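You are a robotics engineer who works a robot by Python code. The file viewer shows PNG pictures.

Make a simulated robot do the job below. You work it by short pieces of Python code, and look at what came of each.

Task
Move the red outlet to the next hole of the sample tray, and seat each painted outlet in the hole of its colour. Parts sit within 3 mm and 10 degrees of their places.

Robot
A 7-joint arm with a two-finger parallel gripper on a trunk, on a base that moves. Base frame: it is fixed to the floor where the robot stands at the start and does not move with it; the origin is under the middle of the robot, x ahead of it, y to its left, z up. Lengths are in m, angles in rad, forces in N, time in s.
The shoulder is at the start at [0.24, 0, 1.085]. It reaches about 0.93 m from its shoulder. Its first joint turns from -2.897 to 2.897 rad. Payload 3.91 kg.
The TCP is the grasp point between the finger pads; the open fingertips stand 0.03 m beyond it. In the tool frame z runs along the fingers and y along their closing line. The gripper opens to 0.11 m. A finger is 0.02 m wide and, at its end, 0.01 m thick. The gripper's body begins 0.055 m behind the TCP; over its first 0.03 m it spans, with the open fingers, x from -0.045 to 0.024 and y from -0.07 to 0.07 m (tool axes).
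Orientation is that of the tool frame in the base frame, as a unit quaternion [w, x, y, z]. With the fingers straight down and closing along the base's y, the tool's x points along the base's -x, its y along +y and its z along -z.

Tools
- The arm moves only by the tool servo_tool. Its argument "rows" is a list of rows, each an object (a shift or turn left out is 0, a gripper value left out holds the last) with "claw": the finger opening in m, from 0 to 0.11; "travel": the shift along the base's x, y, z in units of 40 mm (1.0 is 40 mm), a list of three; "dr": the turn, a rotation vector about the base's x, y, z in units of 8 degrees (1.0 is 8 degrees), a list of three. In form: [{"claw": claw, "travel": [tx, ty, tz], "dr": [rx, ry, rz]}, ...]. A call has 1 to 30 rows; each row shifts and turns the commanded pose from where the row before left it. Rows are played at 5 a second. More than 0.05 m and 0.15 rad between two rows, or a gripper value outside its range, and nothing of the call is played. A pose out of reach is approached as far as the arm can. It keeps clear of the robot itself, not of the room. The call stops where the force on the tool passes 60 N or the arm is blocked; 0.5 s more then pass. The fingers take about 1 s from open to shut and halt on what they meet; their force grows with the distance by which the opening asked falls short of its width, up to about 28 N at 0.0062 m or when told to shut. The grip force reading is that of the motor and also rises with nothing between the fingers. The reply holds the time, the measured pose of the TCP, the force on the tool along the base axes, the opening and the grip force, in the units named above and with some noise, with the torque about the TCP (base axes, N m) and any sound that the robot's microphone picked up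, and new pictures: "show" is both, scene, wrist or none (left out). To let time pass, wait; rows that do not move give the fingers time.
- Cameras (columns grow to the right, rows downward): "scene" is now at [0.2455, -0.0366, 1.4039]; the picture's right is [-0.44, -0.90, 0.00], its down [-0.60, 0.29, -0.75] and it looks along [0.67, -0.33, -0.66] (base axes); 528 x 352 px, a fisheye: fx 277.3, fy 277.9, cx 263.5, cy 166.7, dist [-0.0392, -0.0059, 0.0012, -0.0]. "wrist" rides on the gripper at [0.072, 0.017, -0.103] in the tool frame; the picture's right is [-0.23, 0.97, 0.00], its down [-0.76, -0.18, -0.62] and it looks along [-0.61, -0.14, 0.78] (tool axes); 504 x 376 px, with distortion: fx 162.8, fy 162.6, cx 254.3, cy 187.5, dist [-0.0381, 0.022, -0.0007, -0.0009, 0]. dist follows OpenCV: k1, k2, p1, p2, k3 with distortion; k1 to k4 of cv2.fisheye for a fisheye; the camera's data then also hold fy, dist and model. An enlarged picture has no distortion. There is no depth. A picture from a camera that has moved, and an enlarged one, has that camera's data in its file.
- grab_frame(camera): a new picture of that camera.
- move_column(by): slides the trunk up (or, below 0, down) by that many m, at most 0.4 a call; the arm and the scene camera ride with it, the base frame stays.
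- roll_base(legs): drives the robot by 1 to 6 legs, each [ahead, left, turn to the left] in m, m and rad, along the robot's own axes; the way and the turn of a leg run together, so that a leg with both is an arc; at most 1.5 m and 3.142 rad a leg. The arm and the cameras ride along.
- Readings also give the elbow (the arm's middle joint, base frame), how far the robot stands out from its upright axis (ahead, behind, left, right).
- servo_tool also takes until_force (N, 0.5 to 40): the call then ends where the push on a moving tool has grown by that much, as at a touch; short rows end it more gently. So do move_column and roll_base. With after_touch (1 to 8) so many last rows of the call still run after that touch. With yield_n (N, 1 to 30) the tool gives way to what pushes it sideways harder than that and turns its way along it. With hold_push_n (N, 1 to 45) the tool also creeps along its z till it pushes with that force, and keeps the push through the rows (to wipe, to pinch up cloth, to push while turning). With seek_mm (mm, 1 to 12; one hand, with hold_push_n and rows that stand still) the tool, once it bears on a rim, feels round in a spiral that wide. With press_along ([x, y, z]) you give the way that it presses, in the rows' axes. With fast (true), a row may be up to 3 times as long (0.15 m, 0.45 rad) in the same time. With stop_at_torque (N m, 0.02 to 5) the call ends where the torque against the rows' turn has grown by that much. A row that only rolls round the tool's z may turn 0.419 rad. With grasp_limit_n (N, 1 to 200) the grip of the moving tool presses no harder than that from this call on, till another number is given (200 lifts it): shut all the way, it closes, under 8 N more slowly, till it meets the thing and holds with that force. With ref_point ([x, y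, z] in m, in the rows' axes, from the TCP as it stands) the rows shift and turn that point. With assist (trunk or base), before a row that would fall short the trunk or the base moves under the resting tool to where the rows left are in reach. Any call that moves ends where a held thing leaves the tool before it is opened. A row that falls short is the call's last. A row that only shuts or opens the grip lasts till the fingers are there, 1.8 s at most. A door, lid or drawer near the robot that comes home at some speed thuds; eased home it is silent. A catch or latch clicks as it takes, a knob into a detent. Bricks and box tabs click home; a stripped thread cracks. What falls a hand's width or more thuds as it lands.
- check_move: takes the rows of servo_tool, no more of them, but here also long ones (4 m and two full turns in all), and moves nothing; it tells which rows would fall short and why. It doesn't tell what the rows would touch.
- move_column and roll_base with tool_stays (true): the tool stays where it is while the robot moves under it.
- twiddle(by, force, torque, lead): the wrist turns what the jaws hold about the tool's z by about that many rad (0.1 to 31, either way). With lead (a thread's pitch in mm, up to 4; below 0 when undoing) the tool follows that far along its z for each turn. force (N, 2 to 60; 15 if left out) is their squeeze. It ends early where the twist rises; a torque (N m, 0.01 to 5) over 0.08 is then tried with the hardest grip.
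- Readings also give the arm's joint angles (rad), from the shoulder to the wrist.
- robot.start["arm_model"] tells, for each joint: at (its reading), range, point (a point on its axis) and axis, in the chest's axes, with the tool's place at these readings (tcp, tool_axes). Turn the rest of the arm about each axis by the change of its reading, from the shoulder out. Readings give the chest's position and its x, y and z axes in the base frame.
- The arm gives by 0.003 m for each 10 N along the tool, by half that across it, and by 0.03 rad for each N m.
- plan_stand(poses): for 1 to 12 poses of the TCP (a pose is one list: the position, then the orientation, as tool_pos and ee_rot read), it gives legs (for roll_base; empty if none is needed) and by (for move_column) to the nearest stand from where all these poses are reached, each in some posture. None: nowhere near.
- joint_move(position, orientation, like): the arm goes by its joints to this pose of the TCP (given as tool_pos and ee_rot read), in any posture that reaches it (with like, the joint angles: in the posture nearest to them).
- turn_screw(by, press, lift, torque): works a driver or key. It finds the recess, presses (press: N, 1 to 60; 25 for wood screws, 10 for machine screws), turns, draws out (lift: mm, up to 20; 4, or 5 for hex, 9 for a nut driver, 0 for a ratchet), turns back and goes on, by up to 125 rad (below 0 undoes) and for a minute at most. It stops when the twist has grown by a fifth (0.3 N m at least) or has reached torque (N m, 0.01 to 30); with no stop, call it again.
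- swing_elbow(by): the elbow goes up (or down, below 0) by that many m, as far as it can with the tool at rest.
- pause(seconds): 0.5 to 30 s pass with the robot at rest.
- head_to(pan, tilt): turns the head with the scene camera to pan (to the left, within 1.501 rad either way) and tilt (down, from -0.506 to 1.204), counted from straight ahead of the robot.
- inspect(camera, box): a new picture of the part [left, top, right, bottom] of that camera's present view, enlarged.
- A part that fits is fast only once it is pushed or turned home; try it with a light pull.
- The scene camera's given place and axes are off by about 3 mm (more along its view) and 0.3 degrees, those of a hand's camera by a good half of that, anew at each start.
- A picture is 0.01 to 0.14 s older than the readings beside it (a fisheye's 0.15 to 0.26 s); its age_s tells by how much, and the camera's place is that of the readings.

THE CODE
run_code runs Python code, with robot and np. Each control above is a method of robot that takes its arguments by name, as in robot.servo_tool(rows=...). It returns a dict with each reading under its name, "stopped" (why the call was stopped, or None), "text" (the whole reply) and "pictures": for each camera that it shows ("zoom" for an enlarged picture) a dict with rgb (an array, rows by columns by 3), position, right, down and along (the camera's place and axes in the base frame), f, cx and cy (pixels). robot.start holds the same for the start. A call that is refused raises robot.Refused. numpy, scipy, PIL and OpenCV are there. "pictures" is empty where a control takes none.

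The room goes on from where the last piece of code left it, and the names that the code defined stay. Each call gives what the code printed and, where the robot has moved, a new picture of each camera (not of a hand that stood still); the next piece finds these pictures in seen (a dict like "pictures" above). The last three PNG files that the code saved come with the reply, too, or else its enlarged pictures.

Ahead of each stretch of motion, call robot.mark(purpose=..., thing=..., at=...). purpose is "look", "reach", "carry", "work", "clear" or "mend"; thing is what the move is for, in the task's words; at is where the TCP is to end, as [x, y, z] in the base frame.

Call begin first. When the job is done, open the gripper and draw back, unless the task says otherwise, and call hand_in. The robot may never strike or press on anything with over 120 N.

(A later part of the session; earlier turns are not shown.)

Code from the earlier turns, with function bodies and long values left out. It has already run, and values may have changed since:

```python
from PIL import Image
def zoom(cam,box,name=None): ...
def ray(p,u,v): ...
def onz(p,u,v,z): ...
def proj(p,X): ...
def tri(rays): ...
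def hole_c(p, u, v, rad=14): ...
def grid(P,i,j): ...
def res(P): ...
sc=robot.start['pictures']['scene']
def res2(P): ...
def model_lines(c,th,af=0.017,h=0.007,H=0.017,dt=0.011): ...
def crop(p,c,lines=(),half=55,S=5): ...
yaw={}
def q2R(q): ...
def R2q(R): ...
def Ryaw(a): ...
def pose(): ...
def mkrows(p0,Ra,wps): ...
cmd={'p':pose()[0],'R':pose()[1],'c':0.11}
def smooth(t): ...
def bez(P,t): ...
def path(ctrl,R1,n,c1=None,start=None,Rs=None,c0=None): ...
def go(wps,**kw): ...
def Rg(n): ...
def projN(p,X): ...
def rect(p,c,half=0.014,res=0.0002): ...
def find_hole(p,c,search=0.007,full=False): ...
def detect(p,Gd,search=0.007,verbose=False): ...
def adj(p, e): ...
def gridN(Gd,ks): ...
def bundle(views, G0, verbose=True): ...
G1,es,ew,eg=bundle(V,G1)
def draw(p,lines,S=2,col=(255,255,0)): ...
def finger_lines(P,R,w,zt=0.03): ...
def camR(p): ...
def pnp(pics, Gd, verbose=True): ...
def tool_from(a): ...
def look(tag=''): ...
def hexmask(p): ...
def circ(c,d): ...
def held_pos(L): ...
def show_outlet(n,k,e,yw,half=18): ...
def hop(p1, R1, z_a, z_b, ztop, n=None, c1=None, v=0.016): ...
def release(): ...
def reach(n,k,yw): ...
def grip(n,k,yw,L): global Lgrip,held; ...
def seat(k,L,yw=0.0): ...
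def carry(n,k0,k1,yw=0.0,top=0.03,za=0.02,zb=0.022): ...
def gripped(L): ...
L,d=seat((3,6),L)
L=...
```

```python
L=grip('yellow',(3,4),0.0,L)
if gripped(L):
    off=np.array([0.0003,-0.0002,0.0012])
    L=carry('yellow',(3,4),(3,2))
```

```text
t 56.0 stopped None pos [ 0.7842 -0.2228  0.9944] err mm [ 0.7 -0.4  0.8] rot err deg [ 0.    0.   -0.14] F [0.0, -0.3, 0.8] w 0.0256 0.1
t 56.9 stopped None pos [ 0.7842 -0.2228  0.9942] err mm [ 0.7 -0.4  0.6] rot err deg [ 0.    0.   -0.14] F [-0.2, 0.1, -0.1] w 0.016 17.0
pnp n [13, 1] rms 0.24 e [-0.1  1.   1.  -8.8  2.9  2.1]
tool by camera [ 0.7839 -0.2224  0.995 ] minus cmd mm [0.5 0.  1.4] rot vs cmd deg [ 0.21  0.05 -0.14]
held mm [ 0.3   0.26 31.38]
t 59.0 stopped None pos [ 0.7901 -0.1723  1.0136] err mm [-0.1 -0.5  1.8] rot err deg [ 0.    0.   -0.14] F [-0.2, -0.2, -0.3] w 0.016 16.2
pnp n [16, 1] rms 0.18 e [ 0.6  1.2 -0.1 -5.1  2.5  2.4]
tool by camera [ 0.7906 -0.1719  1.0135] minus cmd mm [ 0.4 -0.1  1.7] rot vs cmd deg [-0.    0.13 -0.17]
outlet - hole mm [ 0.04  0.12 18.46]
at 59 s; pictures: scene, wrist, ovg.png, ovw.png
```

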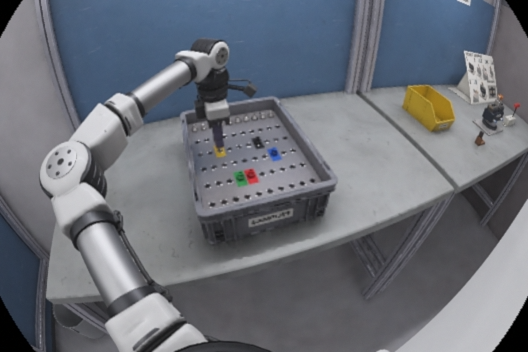

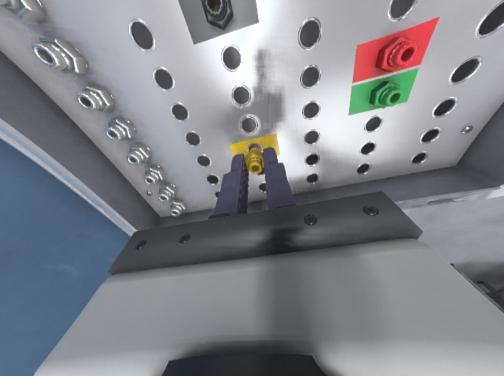

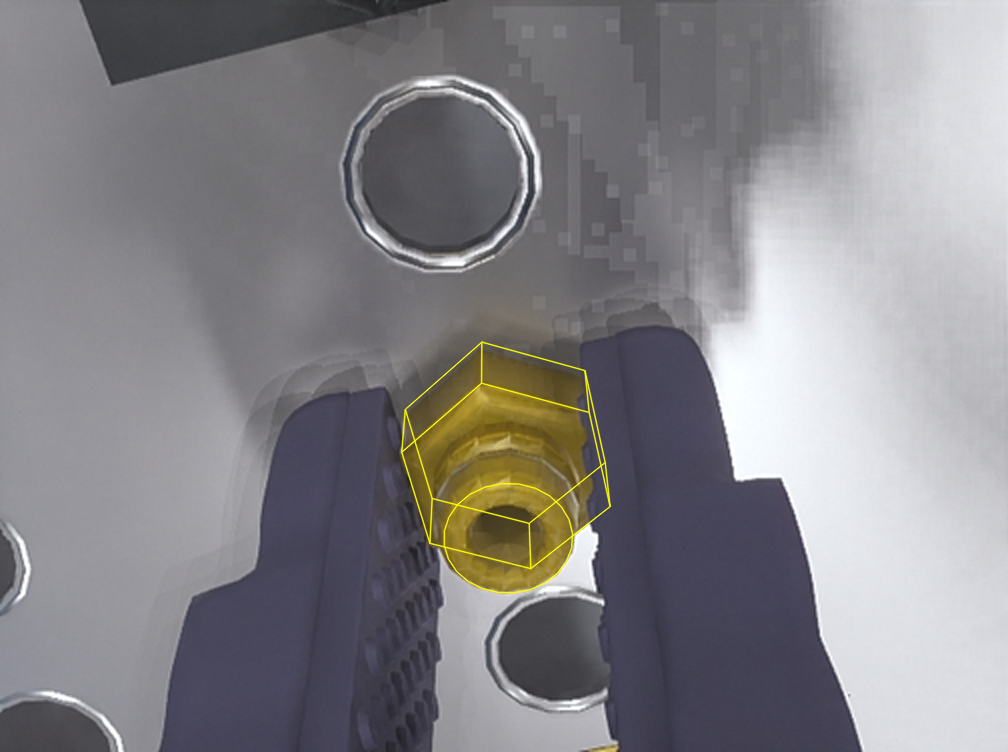

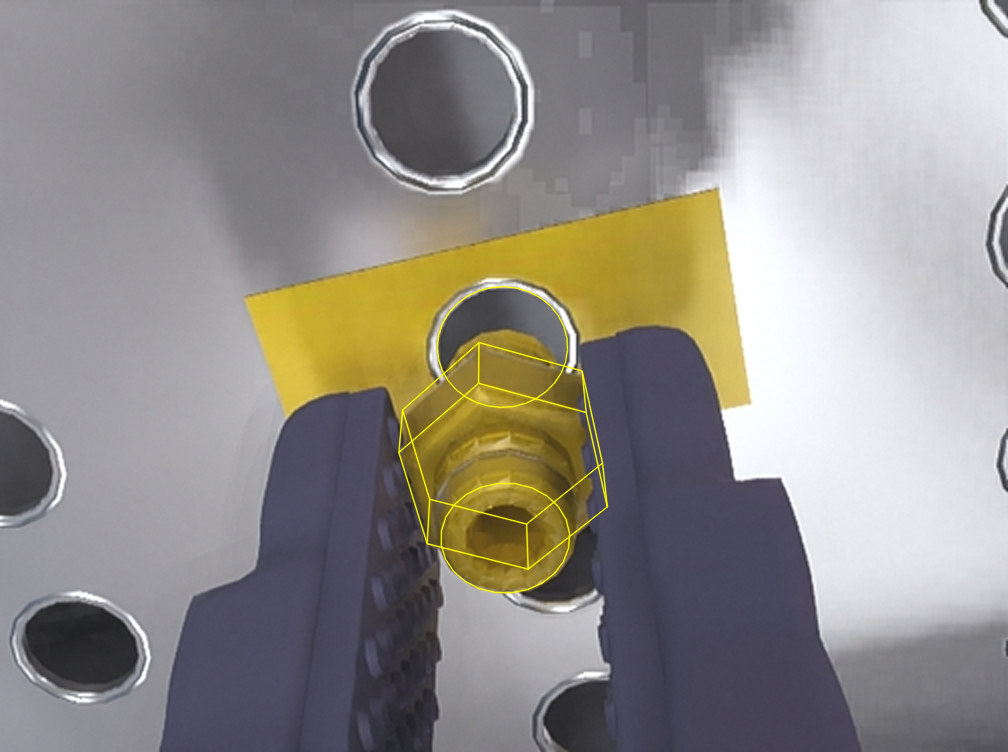

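```python
L,d=seat((3,2),L)
if abs(d[2])<0.0008 and np.hypot(*d[:2])<0.0012:
    tgt=cmd['p']+[0,0,0.13]
    robot.mark(purpose='clear',thing='yellow outlet',at=tgt.tolist())
    r=release()
    w=path([tgt],cmd['R'],9)
    w=[(p,R_,None if p[2]<cmd['p'][2]+0.03 else 0.08) for p,R_,_ in w]
    r=go(w)
    final={'red':(1,4),'green':(1,3),'blue':(2,7),'black':(3,6),'yellow':(3,2)}
    a=[];b=[]
    for n,k in final.items():
        c=grid(G1,*k); u,v=projN(adj(sc,es),c+[0,0,0.008])[0]
        p=adj(zoom('scene',[int(u-12),int(v-12),int(u+12),int(v+12)]),es)
        yw=yaw['red'] if n=='red' else 0
        a.append(crop(p,c+[0,0,0.007],half=45,S=4)); b.append(crop(p,c+[0,0,0.007],model_lines(c,G1[3]+yw,af=0.017,h=0.008,H=0.018),half=45,S=4))
    Image.fromarray(np.vstack([np.hstack(a),np.hstack(b)])).save('ov.png')
    zf=zoom('scene',[185,105,325,215],'zf.png')
    wf=zoom('wrist',[170,0,400,172],'wf.png')
```

```text
t 60.4 stopped None pos [ 0.7905 -0.1732  0.993 ] err mm [ 0.4 -1.3  0. ] rot err deg [ 0.    0.   -0.14] F [0.5, 0.3, 1.5] w 0.016 16.4
pnp n [15, 1] rms 0.19 e [ 0.5  0.7  0.2 -7.3  2.1  0.4]
tool by camera [ 0.7901 -0.1722  0.995 ] minus cmd mm [-0.  -0.2  2. ] rot vs cmd deg [ 0.12  0.07 -0.14]
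outlet - hole mm [-0.4  -0.1  -0.01]
t 61.4 stopped None pos [ 0.7899 -0.173   0.993 ] err mm [-0.2 -1.1  0. ] rot err deg [ 0.    0.   -0.14] F [0.1, -0.4, -0.2] w 0.0342 0.1
t 63.6 stopped None pos [ 0.7902 -0.1735  1.1222] err mm [ 0.1 -1.6 -0.8] rot err deg [-0.16  0.01 -0.21] F [0.2, 0.7, 0.5] w 0.0803 0.0
at 64 s; pictures: scene, wrist, ov.png, zf.png, wf.png
```

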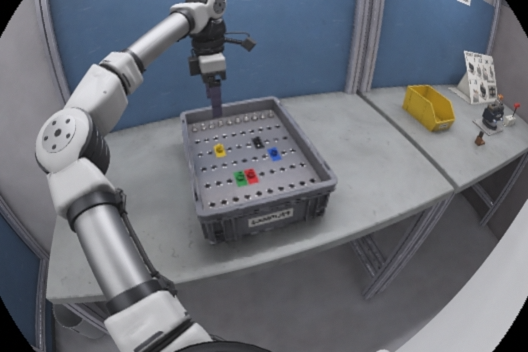

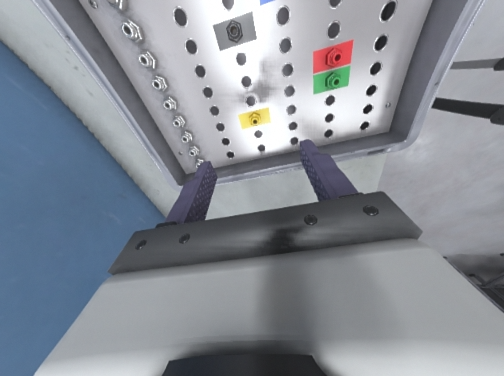

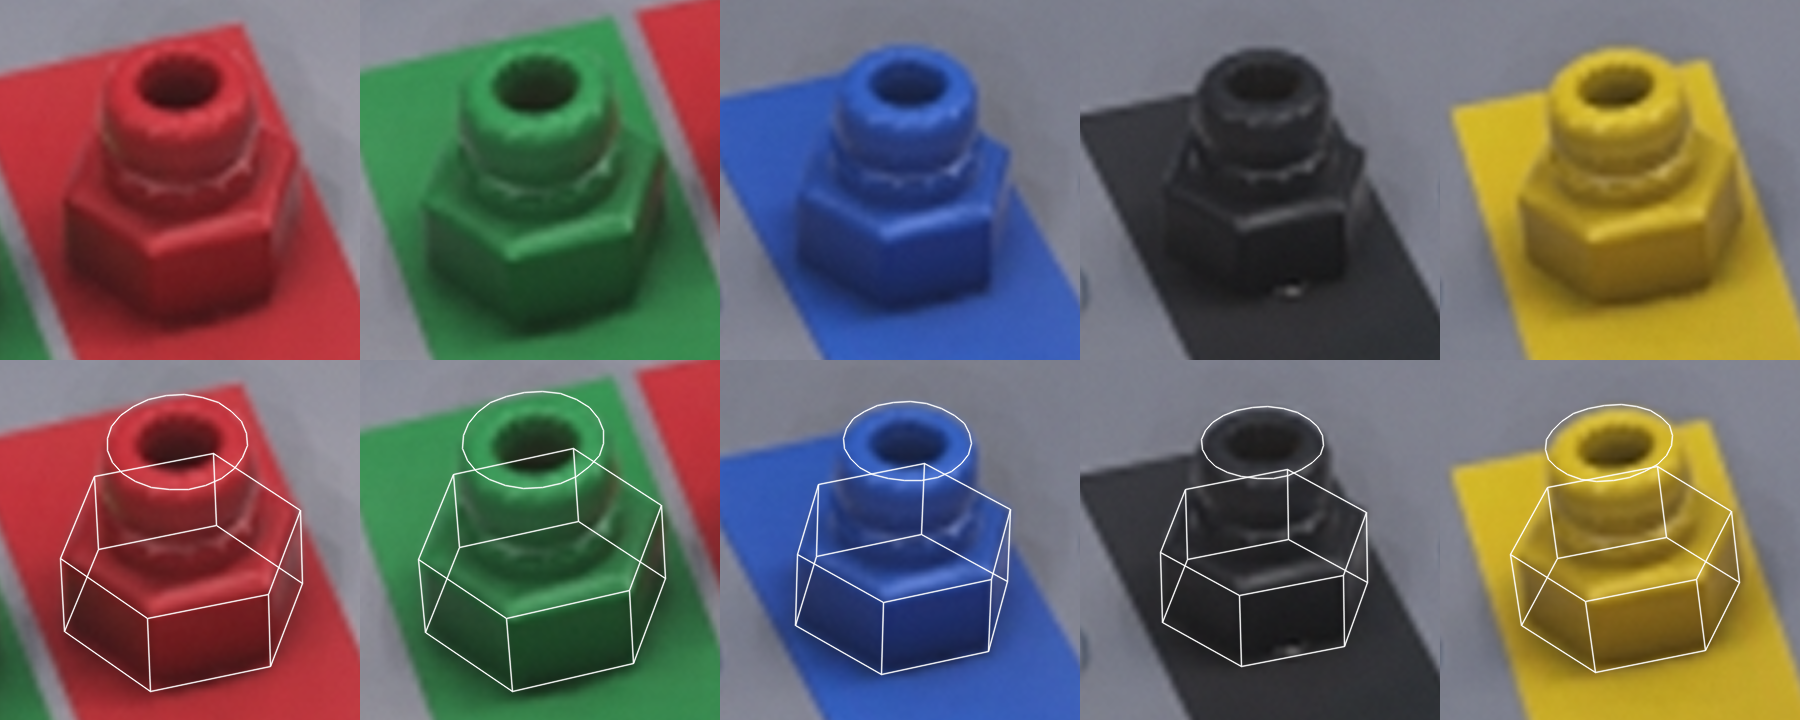

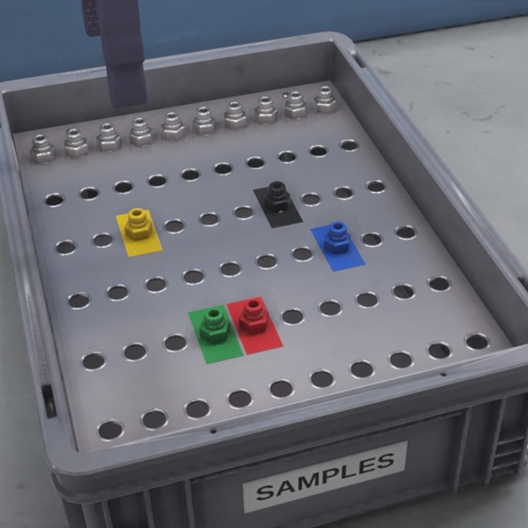

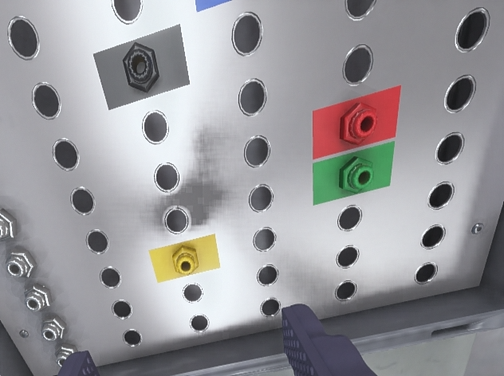

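Request:
hand_in()

```text
Handed in.
```

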